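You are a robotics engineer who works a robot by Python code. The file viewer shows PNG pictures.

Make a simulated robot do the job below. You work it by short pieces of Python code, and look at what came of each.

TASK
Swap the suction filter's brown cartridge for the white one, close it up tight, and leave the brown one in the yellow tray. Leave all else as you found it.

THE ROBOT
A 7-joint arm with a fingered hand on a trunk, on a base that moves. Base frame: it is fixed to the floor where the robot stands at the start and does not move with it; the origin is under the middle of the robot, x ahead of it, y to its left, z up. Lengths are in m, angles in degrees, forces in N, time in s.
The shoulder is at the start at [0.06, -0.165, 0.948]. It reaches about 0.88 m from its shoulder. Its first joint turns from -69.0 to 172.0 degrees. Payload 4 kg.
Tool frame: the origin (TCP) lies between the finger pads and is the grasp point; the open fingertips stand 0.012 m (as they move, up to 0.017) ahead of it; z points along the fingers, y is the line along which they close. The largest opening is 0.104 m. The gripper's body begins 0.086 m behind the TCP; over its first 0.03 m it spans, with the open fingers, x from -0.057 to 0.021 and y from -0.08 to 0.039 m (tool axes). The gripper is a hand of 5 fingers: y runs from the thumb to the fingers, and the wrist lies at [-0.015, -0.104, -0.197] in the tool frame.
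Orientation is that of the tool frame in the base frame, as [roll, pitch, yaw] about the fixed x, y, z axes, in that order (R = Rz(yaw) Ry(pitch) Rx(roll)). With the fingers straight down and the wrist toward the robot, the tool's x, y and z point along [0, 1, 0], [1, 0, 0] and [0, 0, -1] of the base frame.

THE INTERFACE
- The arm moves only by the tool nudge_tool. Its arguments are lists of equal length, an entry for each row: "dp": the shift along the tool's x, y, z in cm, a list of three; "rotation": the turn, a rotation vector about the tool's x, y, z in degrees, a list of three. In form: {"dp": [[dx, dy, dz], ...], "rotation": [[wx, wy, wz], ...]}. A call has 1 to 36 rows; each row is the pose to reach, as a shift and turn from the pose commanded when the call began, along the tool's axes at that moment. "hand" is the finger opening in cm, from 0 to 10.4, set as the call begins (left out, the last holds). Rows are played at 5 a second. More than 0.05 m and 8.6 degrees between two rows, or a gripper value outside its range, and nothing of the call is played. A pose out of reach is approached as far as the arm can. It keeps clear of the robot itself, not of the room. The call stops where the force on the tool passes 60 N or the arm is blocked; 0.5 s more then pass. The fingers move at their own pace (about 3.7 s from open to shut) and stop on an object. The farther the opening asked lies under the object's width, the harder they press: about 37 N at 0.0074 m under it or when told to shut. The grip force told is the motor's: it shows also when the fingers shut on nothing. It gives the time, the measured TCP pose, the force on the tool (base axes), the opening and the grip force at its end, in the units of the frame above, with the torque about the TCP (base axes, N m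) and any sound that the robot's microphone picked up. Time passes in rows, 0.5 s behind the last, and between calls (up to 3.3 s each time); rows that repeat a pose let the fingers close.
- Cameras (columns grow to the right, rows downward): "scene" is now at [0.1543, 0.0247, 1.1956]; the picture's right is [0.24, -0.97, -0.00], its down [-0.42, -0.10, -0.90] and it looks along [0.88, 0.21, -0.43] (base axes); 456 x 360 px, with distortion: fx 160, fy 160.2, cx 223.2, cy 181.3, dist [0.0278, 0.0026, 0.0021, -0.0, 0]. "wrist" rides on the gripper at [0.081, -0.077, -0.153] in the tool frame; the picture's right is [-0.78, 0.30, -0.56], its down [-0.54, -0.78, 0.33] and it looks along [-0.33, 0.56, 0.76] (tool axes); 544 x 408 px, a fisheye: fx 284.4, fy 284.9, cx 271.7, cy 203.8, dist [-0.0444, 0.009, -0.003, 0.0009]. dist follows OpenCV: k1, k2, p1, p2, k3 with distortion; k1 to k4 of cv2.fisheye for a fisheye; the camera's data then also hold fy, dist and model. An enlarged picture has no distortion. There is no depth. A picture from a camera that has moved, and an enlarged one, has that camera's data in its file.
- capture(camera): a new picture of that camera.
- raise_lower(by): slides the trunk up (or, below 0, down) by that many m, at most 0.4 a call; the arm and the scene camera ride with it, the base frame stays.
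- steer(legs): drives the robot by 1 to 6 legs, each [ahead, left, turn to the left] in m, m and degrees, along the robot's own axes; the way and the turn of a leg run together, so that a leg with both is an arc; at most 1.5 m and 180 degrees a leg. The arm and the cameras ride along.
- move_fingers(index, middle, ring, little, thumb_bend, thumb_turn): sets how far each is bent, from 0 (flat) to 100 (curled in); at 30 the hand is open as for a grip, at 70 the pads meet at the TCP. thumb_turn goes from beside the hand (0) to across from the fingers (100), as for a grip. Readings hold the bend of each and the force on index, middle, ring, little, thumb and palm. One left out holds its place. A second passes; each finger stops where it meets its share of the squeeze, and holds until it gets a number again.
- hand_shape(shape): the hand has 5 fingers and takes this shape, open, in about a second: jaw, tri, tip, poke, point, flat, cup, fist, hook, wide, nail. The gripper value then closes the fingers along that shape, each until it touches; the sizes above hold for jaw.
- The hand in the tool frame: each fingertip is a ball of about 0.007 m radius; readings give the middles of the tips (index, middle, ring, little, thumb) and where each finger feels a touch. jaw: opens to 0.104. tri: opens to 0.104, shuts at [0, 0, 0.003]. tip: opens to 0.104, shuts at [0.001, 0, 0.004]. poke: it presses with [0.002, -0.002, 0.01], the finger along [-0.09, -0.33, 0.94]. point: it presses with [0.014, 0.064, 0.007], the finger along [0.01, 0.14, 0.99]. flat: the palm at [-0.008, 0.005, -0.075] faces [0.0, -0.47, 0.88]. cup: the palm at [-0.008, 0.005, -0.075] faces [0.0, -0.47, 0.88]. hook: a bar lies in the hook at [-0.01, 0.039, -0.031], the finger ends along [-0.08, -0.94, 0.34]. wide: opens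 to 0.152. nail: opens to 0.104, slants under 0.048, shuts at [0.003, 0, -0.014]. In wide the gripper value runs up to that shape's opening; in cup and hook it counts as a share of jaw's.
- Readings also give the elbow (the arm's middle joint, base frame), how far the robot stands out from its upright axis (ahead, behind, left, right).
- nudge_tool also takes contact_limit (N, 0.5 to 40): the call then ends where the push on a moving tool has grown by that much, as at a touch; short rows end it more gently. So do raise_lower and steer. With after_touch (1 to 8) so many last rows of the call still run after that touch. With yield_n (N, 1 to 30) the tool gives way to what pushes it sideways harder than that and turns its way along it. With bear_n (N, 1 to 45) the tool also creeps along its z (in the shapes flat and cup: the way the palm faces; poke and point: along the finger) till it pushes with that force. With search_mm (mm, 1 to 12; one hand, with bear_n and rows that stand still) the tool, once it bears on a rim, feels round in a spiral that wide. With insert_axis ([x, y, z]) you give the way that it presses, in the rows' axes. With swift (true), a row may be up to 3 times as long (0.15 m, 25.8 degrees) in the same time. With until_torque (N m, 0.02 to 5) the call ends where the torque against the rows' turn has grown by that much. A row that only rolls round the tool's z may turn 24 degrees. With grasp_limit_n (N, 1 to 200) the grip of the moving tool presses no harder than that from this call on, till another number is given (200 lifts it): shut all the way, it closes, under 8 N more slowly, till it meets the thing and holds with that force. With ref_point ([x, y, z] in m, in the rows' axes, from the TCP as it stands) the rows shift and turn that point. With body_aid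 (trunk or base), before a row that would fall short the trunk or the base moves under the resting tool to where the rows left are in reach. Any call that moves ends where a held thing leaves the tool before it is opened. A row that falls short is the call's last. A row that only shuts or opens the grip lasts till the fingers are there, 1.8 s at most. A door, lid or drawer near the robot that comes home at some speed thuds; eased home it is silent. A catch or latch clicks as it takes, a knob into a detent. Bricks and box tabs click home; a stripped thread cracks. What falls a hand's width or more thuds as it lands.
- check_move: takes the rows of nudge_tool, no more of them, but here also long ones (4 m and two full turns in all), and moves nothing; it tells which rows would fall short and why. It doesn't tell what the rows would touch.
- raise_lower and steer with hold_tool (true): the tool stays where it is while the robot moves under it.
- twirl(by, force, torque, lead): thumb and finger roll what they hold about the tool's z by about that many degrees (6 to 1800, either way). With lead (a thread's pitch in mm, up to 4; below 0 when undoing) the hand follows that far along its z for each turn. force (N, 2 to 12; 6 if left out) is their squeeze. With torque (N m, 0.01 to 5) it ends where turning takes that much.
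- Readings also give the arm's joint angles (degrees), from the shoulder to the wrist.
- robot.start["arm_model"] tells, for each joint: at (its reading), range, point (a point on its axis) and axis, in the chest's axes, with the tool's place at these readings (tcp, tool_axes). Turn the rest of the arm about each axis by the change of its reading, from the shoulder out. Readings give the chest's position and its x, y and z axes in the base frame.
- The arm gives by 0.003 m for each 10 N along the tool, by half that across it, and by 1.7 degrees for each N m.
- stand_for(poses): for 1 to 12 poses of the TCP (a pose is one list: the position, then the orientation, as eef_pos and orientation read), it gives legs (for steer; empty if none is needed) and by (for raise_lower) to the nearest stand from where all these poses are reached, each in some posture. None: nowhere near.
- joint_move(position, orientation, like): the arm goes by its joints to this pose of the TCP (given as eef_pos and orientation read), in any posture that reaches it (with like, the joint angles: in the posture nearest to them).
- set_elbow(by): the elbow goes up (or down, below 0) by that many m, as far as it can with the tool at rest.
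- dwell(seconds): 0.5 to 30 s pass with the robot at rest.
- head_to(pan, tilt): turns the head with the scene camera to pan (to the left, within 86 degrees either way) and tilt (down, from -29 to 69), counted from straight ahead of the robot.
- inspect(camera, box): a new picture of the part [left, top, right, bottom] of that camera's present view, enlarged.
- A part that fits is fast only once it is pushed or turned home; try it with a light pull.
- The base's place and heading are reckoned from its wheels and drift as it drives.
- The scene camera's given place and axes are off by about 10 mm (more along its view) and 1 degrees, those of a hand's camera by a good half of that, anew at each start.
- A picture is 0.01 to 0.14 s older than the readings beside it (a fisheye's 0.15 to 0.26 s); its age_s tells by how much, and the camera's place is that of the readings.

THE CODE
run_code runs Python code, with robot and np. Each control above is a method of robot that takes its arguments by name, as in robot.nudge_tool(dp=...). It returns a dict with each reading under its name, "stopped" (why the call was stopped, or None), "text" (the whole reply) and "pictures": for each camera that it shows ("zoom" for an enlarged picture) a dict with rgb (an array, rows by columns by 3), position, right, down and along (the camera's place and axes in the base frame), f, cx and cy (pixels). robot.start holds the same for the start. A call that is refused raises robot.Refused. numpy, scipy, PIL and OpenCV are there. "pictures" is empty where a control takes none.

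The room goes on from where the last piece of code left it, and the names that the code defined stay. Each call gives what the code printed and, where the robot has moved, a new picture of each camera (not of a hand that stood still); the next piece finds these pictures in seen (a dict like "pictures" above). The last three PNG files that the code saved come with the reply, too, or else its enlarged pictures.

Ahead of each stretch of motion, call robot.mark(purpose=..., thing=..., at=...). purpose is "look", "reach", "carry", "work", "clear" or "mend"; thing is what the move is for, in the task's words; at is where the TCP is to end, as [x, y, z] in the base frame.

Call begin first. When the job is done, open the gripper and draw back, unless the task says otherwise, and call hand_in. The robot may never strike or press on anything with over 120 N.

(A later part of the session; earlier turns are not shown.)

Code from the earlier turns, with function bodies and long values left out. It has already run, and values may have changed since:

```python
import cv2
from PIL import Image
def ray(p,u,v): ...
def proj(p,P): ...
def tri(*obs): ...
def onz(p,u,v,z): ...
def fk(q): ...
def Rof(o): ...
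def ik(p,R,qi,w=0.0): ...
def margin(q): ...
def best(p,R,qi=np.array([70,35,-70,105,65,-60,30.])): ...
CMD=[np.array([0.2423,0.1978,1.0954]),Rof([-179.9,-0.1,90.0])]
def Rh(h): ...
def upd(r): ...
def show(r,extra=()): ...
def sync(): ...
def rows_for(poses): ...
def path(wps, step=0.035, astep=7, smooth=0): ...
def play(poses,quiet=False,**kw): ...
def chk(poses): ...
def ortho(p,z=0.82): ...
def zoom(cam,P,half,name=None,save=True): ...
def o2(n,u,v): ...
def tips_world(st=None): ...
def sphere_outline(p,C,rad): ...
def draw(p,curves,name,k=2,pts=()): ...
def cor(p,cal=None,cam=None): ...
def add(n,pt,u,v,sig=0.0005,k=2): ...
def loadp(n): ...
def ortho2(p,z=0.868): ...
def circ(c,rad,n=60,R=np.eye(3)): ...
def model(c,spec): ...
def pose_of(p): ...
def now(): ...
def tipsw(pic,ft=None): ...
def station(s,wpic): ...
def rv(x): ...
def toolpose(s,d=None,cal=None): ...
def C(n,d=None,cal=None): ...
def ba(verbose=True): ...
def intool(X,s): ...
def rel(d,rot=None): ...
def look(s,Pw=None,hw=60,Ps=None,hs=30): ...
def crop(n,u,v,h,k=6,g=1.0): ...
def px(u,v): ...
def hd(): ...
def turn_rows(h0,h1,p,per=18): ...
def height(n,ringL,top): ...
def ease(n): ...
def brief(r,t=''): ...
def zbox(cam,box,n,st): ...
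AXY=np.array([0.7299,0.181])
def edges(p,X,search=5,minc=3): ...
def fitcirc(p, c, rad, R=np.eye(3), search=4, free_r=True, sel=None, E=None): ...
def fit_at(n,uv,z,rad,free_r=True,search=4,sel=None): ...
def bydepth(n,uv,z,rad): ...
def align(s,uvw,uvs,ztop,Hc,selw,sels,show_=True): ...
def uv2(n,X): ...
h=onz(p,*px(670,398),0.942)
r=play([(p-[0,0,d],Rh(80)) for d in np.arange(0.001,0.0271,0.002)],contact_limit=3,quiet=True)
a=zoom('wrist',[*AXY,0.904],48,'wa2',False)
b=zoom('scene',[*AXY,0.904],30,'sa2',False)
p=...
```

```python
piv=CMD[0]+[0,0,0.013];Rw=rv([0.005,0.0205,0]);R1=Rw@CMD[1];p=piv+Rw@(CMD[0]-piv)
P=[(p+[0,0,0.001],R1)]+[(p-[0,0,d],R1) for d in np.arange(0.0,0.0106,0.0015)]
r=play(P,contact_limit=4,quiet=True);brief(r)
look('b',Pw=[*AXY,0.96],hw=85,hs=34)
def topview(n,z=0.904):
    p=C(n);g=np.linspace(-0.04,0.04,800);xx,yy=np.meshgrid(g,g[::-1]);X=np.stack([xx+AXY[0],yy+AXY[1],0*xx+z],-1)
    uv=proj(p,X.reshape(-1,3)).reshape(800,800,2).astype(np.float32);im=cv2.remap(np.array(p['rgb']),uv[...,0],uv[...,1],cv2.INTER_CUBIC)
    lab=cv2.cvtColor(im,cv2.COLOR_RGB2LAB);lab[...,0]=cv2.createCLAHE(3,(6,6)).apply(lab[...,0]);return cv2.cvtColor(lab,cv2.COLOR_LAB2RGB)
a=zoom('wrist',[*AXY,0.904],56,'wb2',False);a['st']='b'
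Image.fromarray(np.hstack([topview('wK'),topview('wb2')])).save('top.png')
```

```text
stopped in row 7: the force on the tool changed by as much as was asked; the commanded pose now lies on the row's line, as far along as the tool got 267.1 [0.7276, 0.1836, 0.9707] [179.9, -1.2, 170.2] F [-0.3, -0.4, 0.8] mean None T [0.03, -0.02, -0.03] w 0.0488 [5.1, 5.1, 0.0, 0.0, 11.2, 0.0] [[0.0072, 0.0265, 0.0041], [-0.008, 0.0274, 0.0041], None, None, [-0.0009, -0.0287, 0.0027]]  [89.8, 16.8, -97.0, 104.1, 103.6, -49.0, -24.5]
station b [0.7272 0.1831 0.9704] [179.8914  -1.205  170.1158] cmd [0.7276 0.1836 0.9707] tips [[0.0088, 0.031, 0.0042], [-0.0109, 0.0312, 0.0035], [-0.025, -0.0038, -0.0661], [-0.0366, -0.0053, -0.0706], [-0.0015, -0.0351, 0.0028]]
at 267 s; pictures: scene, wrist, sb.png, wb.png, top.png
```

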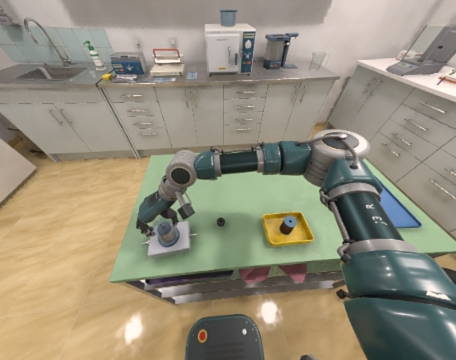

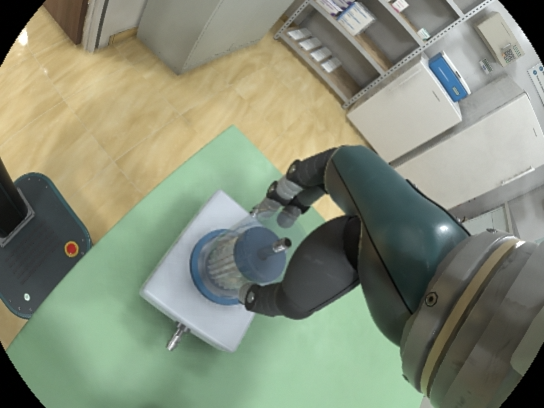

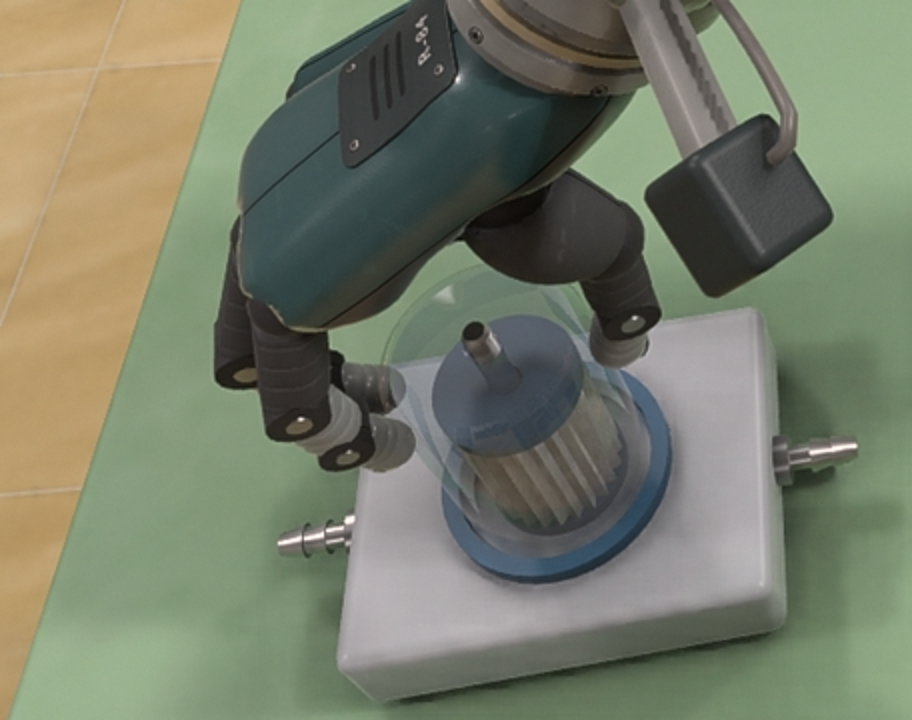

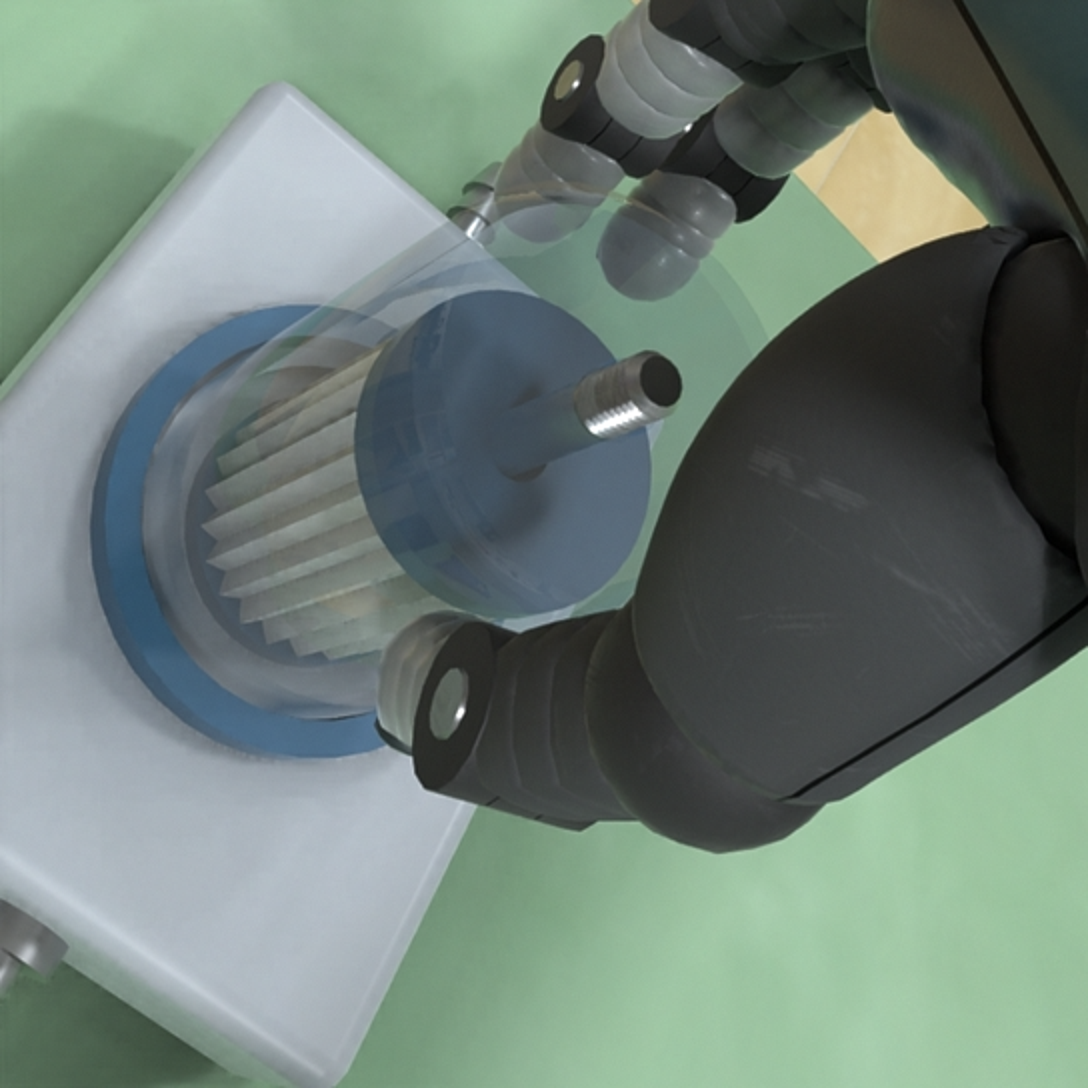

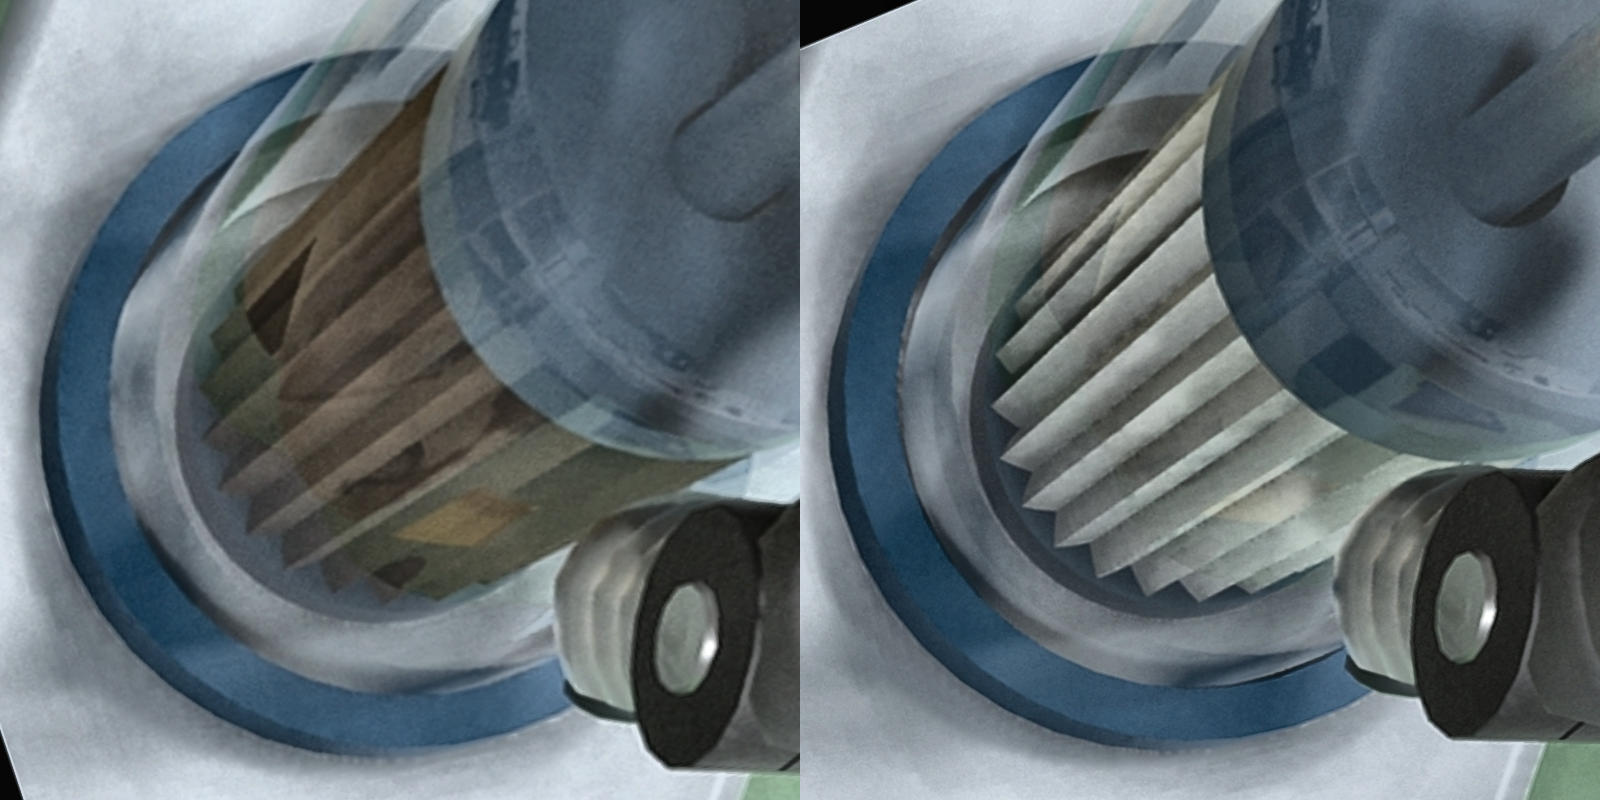

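```python
robot.mark(purpose='clear',thing="suction filter's bowl",at=[*AXY,1.03])
r=play([rel([0,0,0])],hand=7.2,quiet=True);brief(r)
look('c',Pw=[*AXY,0.96],hw=85,hs=34)
def cropw(n,X,h,k): u,v=uv2(n,X);return crop(n,u,v,h,k)
Image.fromarray(np.vstack([np.hstack([cropw(n,[*AXY,0.987],45,5) for n in ('wK','wb','wc')]),np.hstack([cropw(n,[*AXY,0.985],75,3) for n in ('sK','sb','sc')])])).save('cmp.png')
```

```text
None 268.8 [0.728, 0.1835, 0.9703] [179.9, -1.2, 170.2] F [0.1, -0.1, -0.7] mean [-0.08, -0.04, 0.49] T [0.01, 0.01, -0.02] w 0.0722 [0.0, 0.0, 0.1, 0.0, 0.1, 0.0] None  [89.7, 16.8, -97.0, 104.1, 103.6, -49.0, -24.6]
station c [0.7276 0.183  0.9701] [179.898   -1.2093 170.1131] cmd [0.7276 0.1836 0.9707] tips [[0.0085, 0.043, 0.0042], [-0.0083, 0.0428, 0.0034], [-0.0255, -0.0065, -0.0559], [-0.0373, -0.0081, -0.0633], [0.0005, -0.0441, 0.0026]]
at 269 s; pictures: scene, wrist, sc.png, wc.png, cmp.png
```

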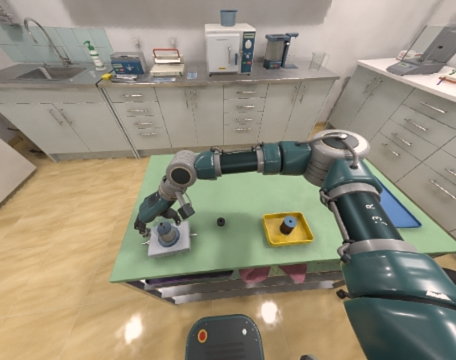

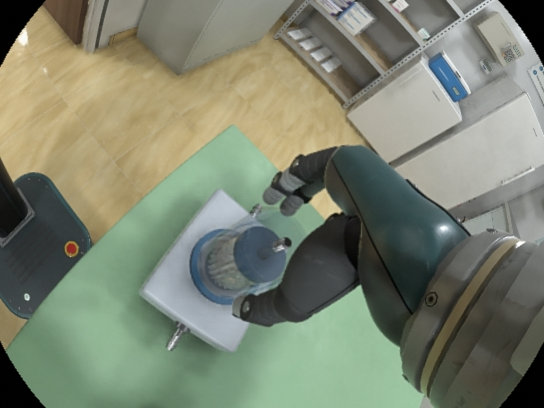

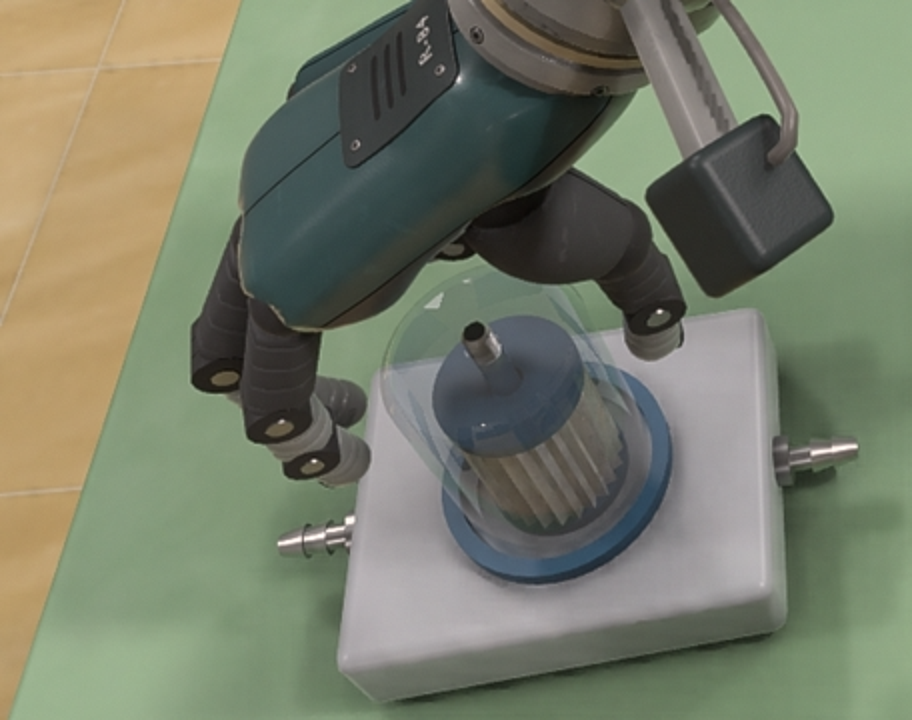

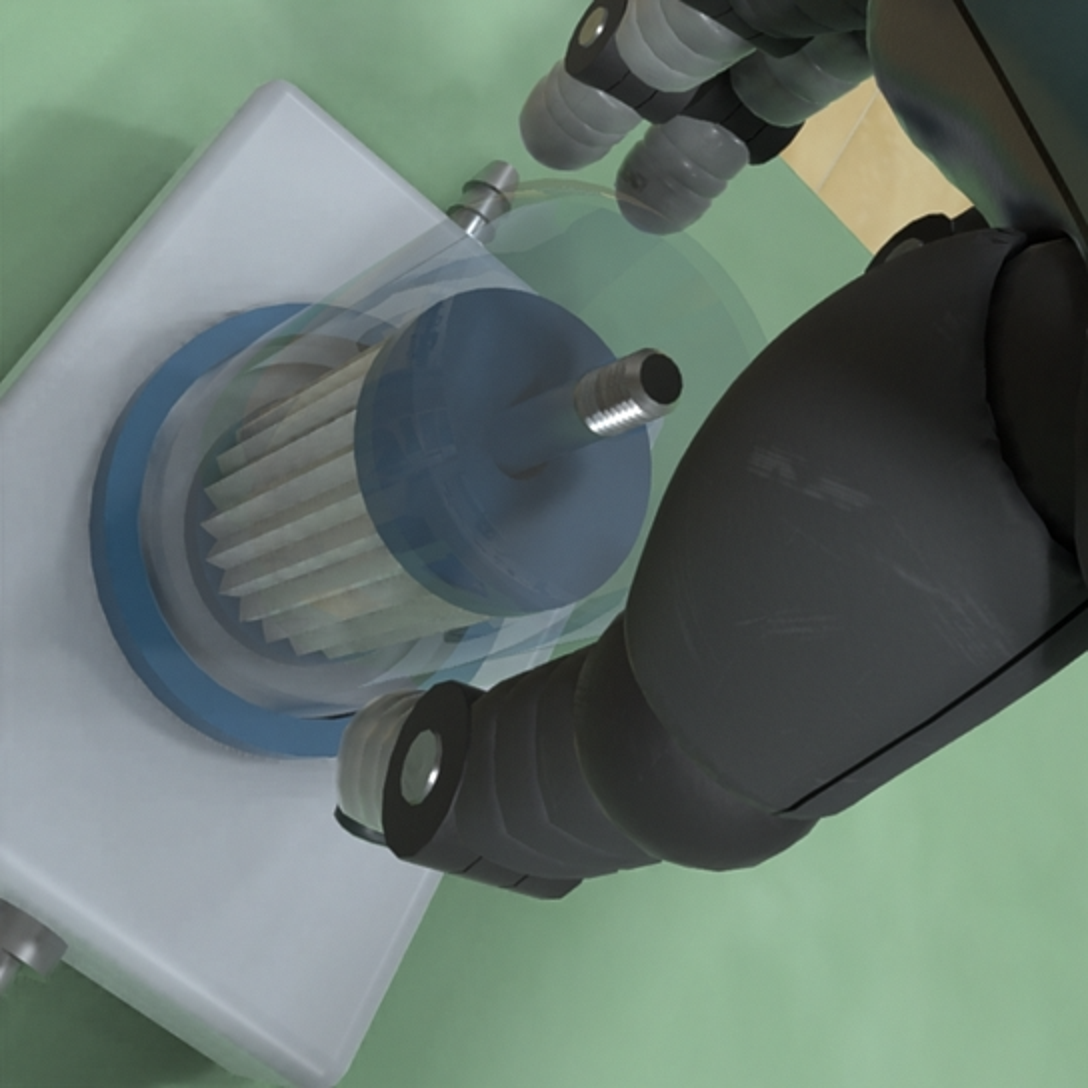

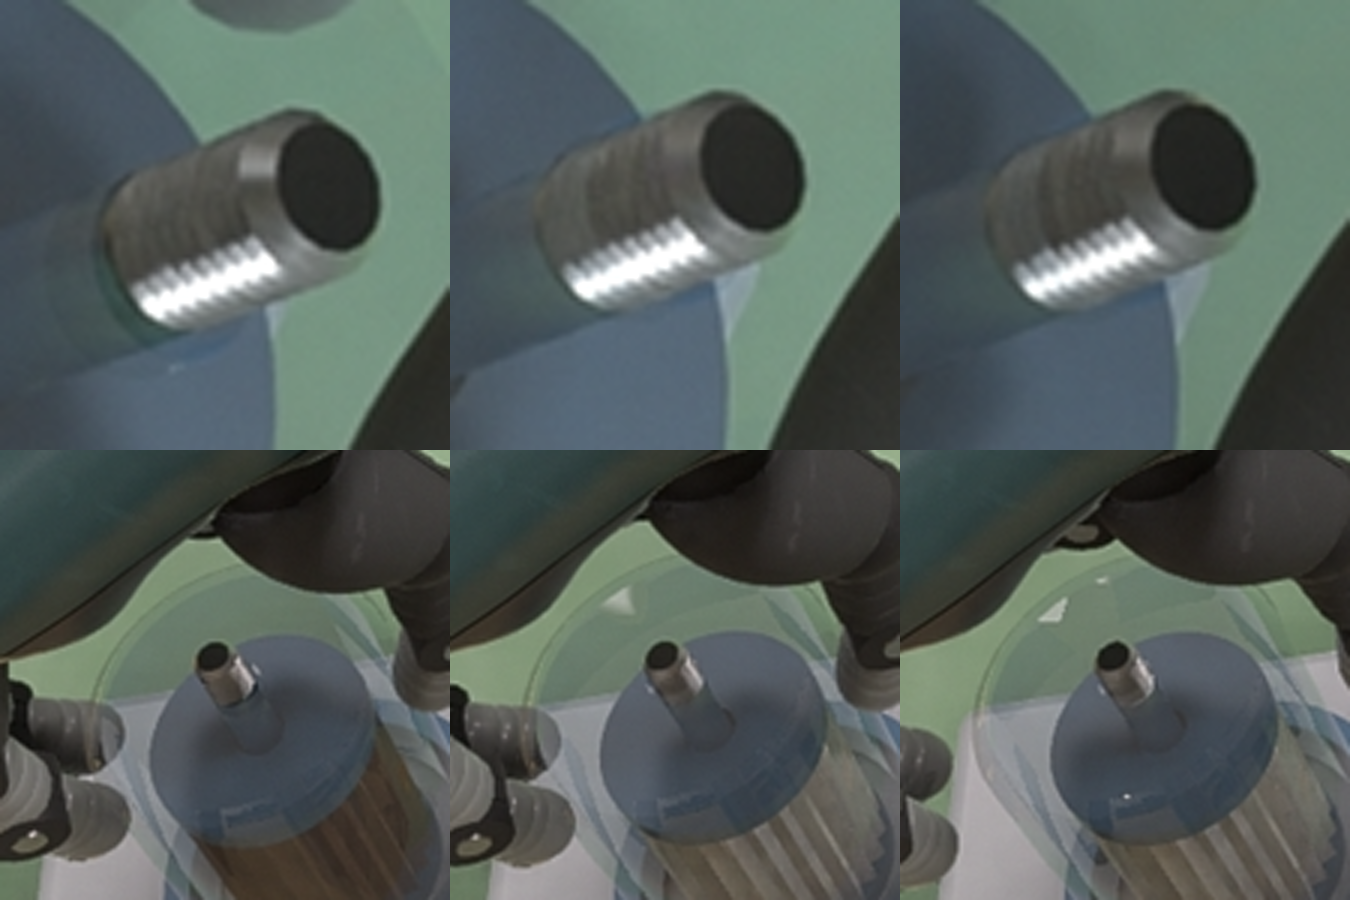

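```python
def enh(im,c=3):
    lab=cv2.cvtColor(np.array(im),cv2.COLOR_RGB2LAB);lab[...,0]=cv2.createCLAHE(c,(6,6)).apply(lab[...,0]);return cv2.cvtColor(lab,cv2.COLOR_LAB2RGB)
a=zoom('wrist',[*AXY,0.984],34,'wc3',False);a['st']='c';Image.fromarray(cv2.resize(enh(a['rgb']),None,fx=2,fy=2,interpolation=cv2.INTER_CUBIC)).save('a.png')
a=zoom('wrist',[*AXY,0.904],56,'wc2',False);a['st']='c'
a=zoom('scene',[*AXY,0.94],28,'sc2',False);a['st']='c'
Image.fromarray(np.vstack([np.hstack([topview('wJ'),topview('wc2')]),np.hstack([topview('sI2'),topview('sc2')])])).save('b.png')
Image.fromarray(np.vstack([np.hstack([topview('wK',0.982),topview('wc',0.982)]),np.hstack([topview('sI2',0.982),topview('sc2',0.982)])])).save('c.png')
```

```text
at 269 s; pictures: a.png, b.png, c.png
```

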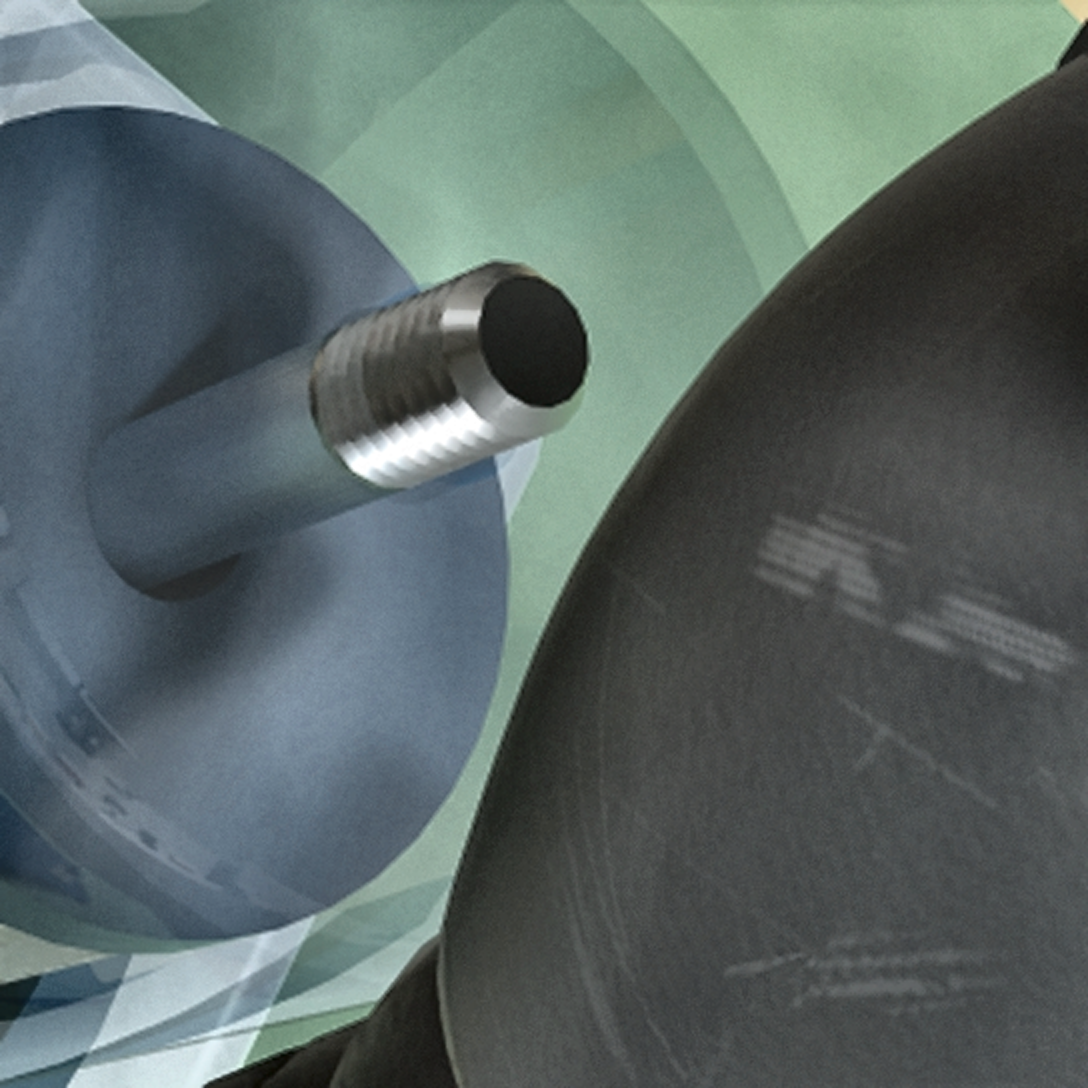

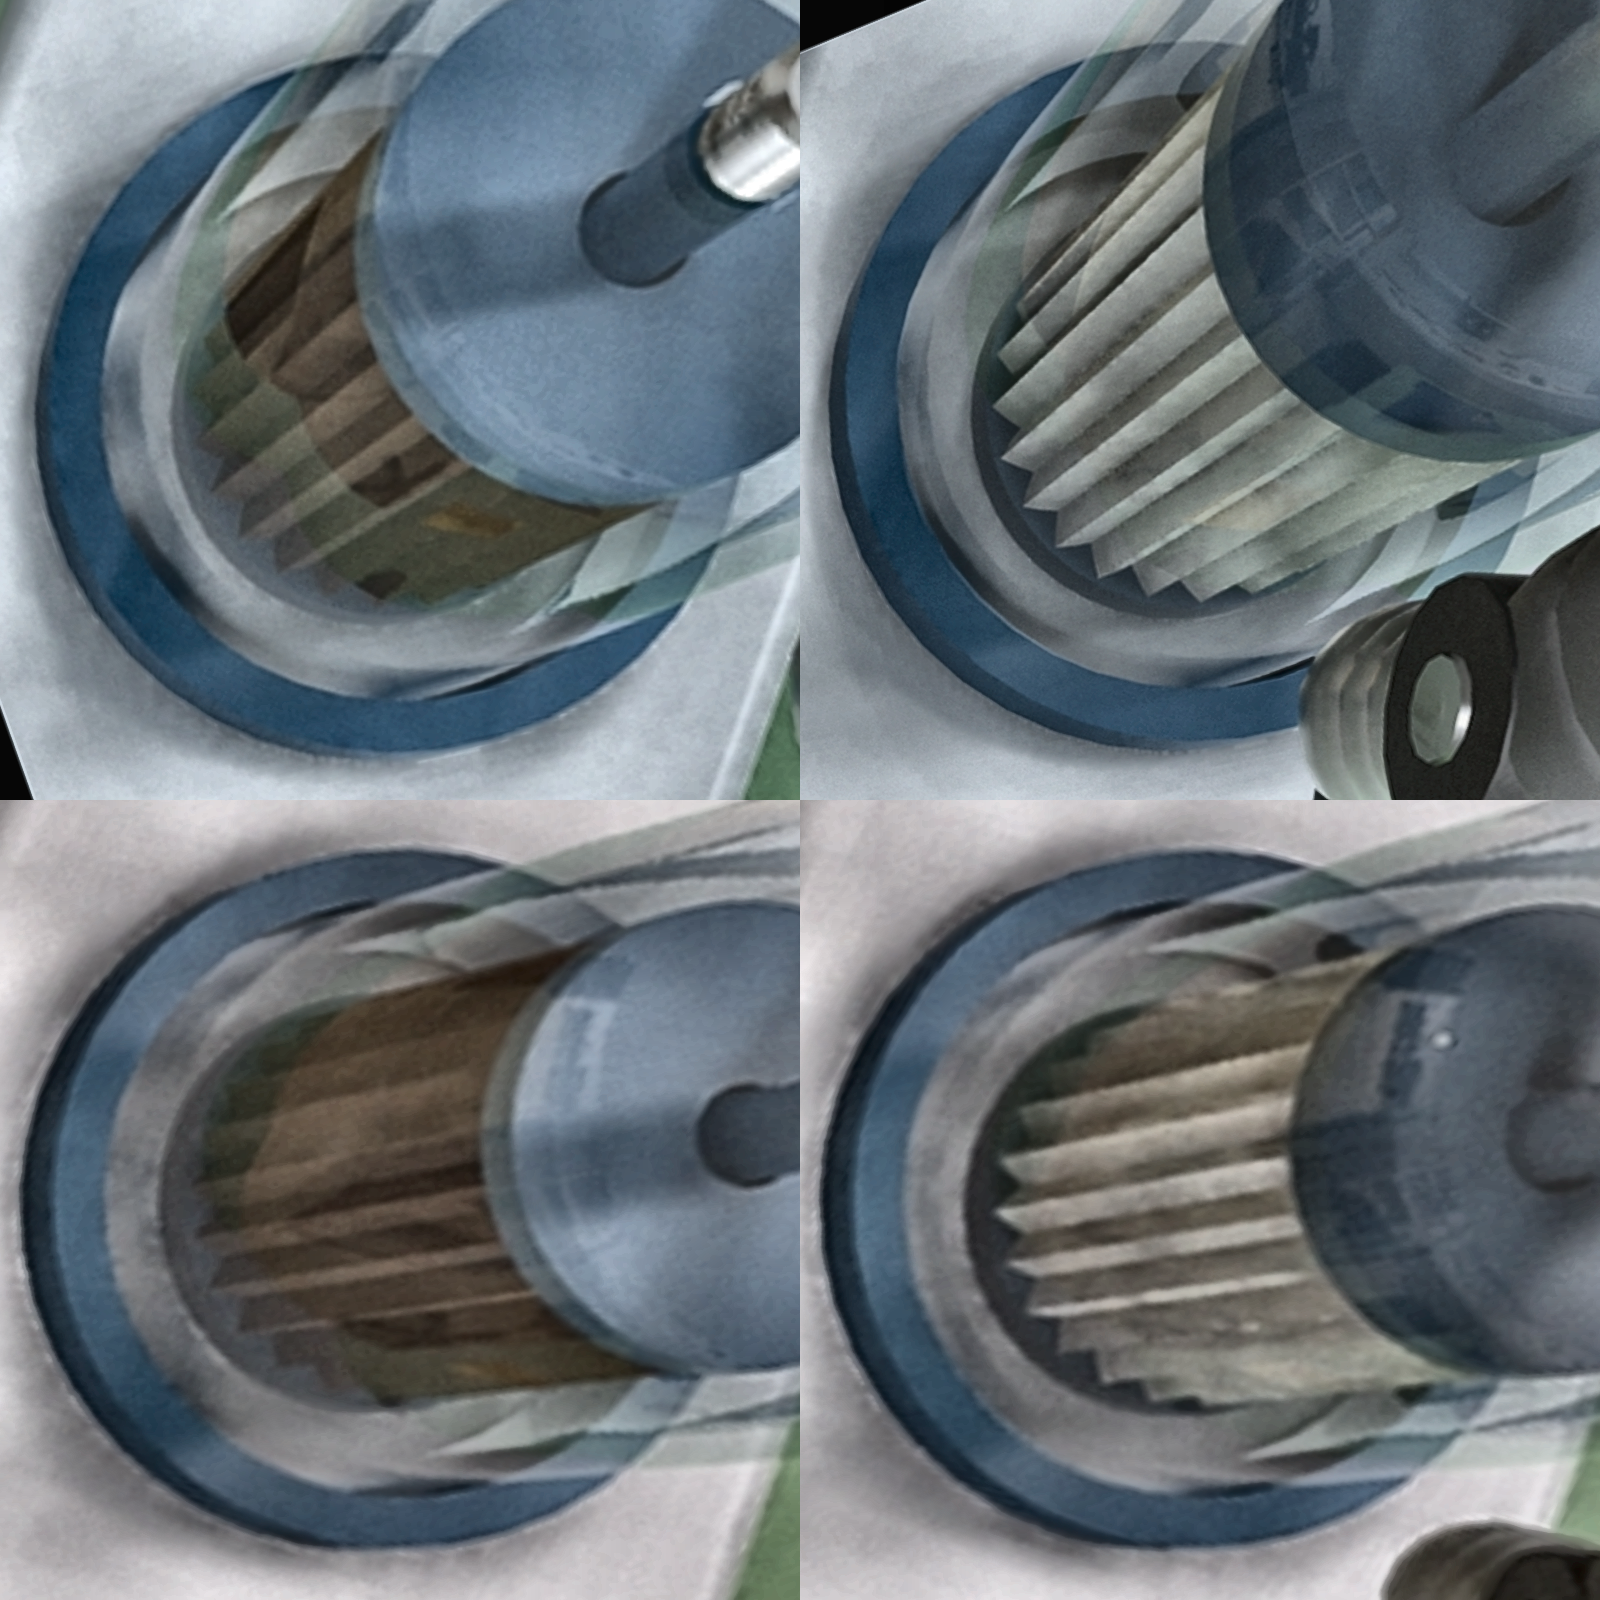

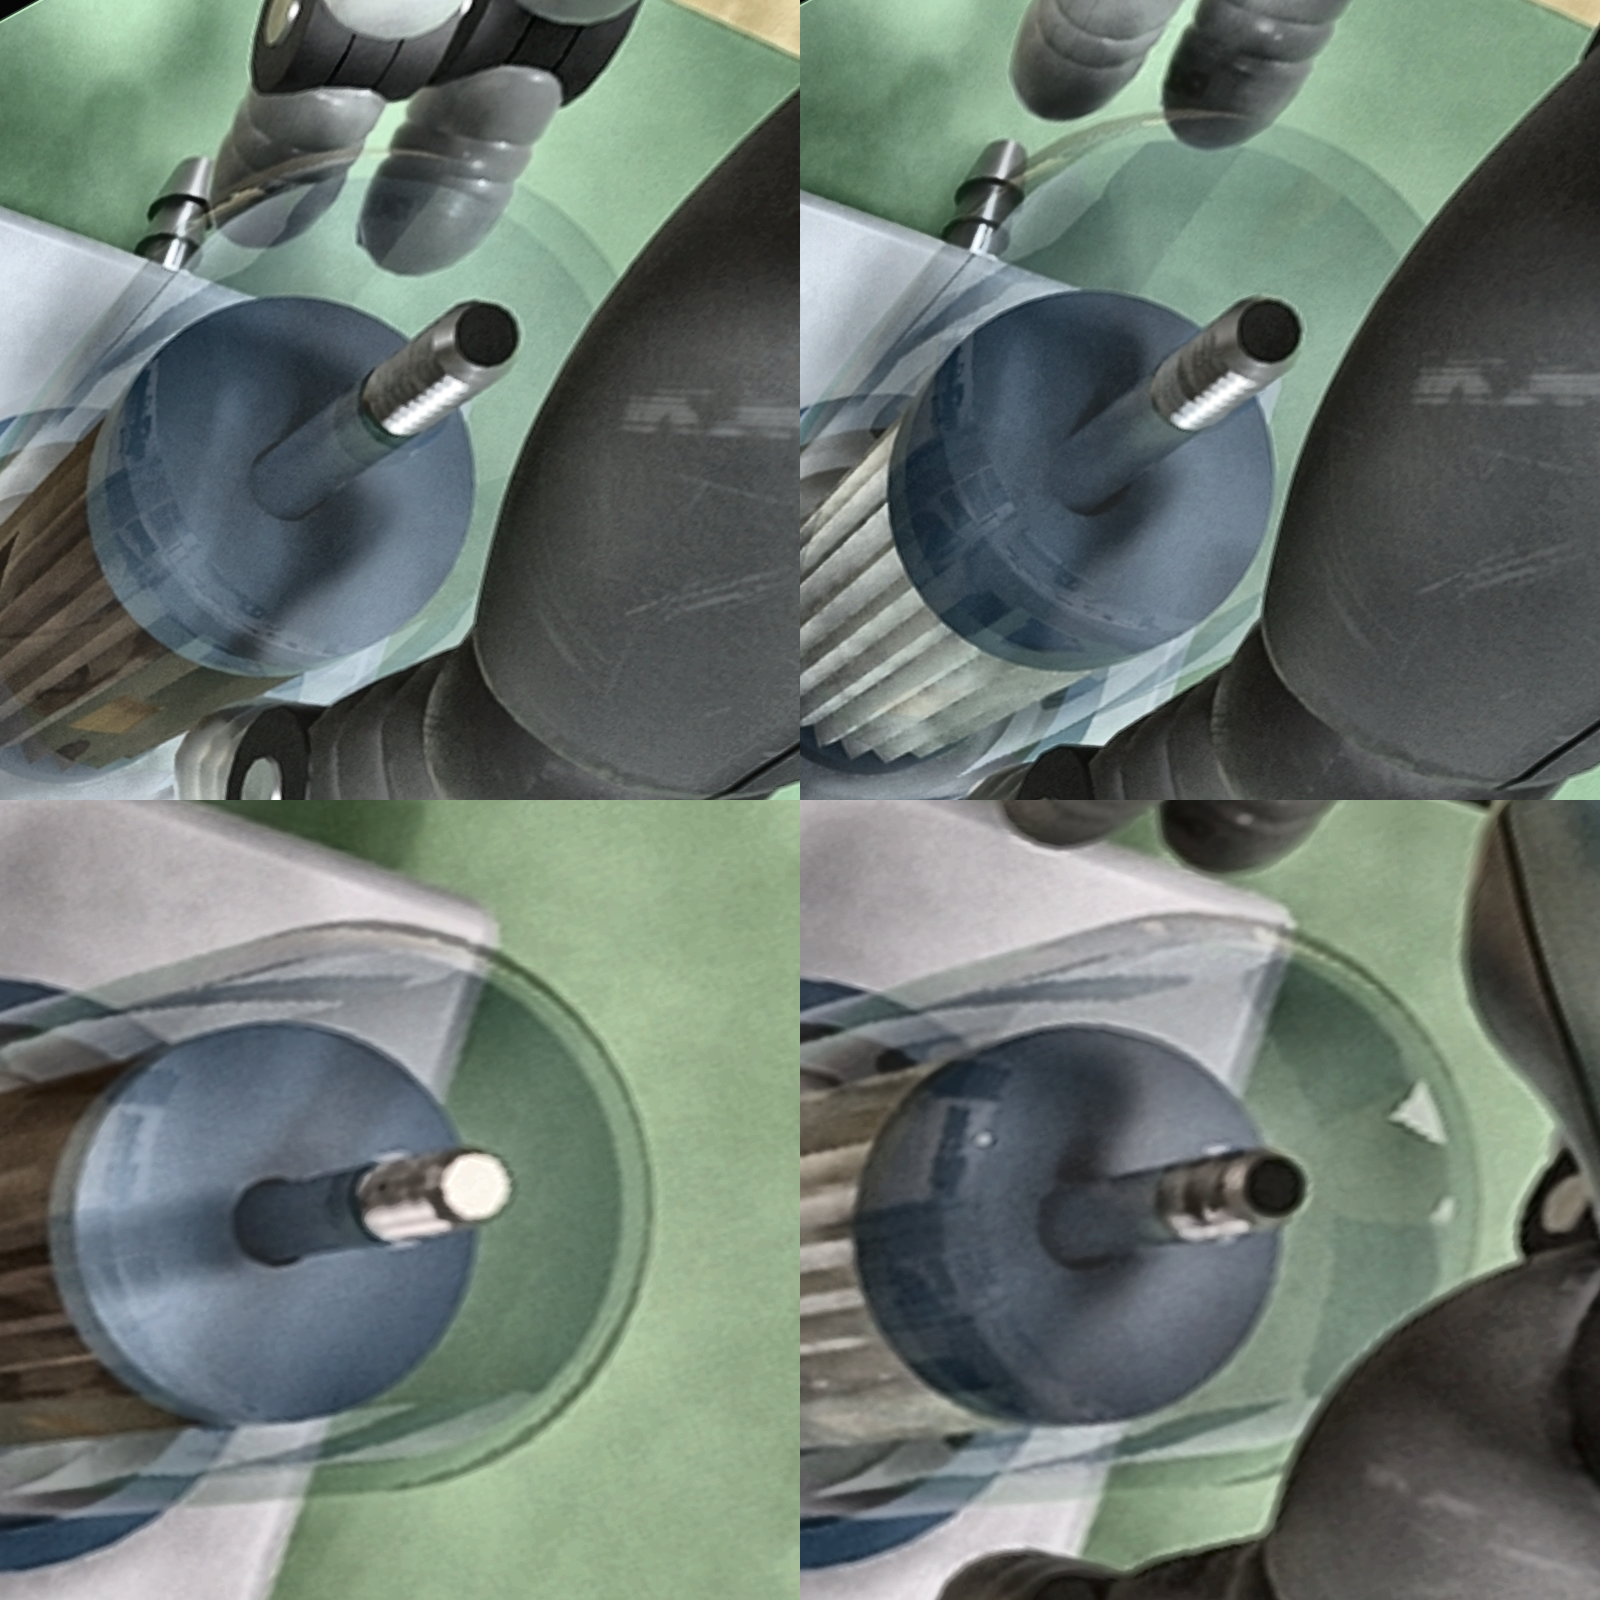

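```python
def polar(n,z=0.904):
    p=C(n);c=fitcirc(p,[*AXY,z],0.0349,search=4)[0];print(n,c)
    th=np.radians(np.linspace(90,330,1440));rr=np.linspace(0.036,0.024,300);T_,R_=np.meshgrid(th,rr)
    X=np.stack([c[0]+R_*np.cos(T_),c[1]+R_*np.sin(T_),0*T_+z],-1);uv=proj(p,X.reshape(-1,3)).reshape(300,1440,2).astype(np.float32)
    im=cv2.remap(np.array(p['rgb']),uv[...,0],uv[...,1],cv2.INTER_CUBIC);im=cv2.blur(im,(15,1));im=np.clip((im.astype(float)-20)*1.8,0,255).astype(np.uint8)
    for a in range(90,331,30): cv2.putText(im,str(a),(int((a-90)*6),14),0,0.5,(255,0,0),1)
    for k in range(25,36): y=int((36-k)*25);cv2.line(im,(0,y),(12,y),(255,0,0));cv2.putText(im,str(k),(14,y+4),0,0.4,(255,0,0),1)
    return im
Image.fromarray(np.vstack([polar(n) for n in ('wJ','wa2','wb2','wc2','sc2')])).save('a.png')
```

```text
wJ [0.7297 0.1807 0.904 ]
wa2 [0.7297 0.1815 0.904 ]
wb2 [0.7293 0.1819 0.904 ]
wc2 [0.7295 0.1819 0.904 ]
sc2 [0.73   0.1812 0.904 ]
at 269 s; pictures: a.png
```

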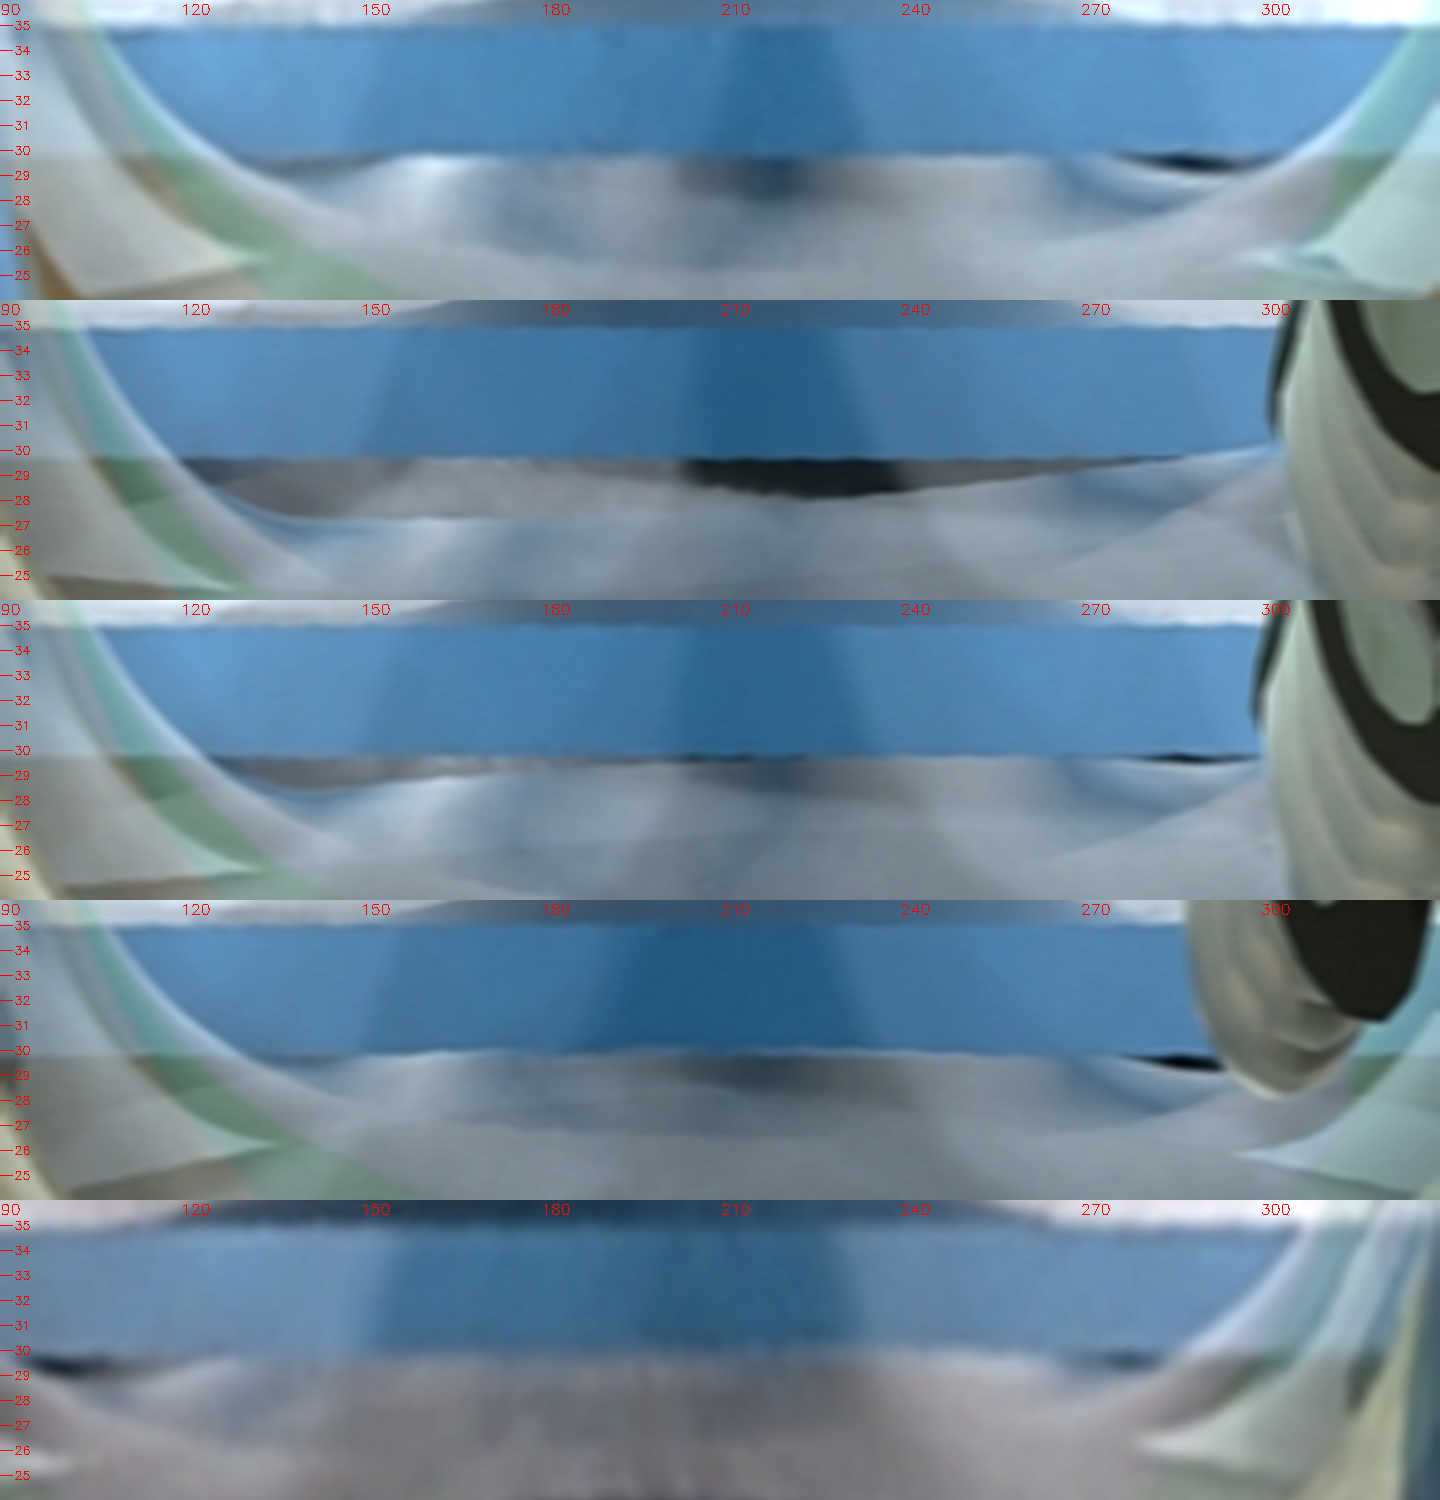

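```python
robot.mark(purpose='mend',thing="suction filter's bowl",at=[*AXY,0.968])
Rt=rv([-0.011,0.0237,0]);p=np.array([0.7304,0.1814,0.971]);p0=CMD[0].copy()
P=path([(p,Rt@Rh(25))],astep=8)
r=play(P+[P[-1]]*2,quiet=True);brief(r)
look('d',Pw=[*AXY,0.96],hw=85,hs=34)
ring=fitcirc(C('wd'),[*AXY,0.904],0.0297,search=8);print(ring,intool([*ring[0][:2],0.967],'d'))
```

```text
None 271.1 [0.7312, 0.1786, 0.9701] [-178.4, -0.2, 114.7] F [-0.7, 0.3, 0.4] mean [-0.47, -0.31, -0.06] T [-0.02, 0.0, -0.02] w 0.0722 [0.0, 0.0, 0.0, 0.1, 0.0, 0.0] None  [96.1, 13.7, -102.2, 119.4, 56.8, -59.9, 67.1]
station d [0.7313 0.1797 0.9702] [-178.424    -0.1521  114.6953] cmd [0.7304 0.1814 0.971 ] tips [[0.0085, 0.043, 0.0042], [-0.0083, 0.0428, 0.0034], [-0.0247, -0.0063, -0.0549], [-0.0361, -0.0078, -0.0614], [0.0005, -0.0441, 0.0026]]
(array([0.7304, 0.18  , 0.904 ]), np.float64(0.02959680876292938), 71, 53) [ 0.0007 -0.0006  0.0032]
at 271 s; pictures: scene, wrist, sd.png, wd.png
```

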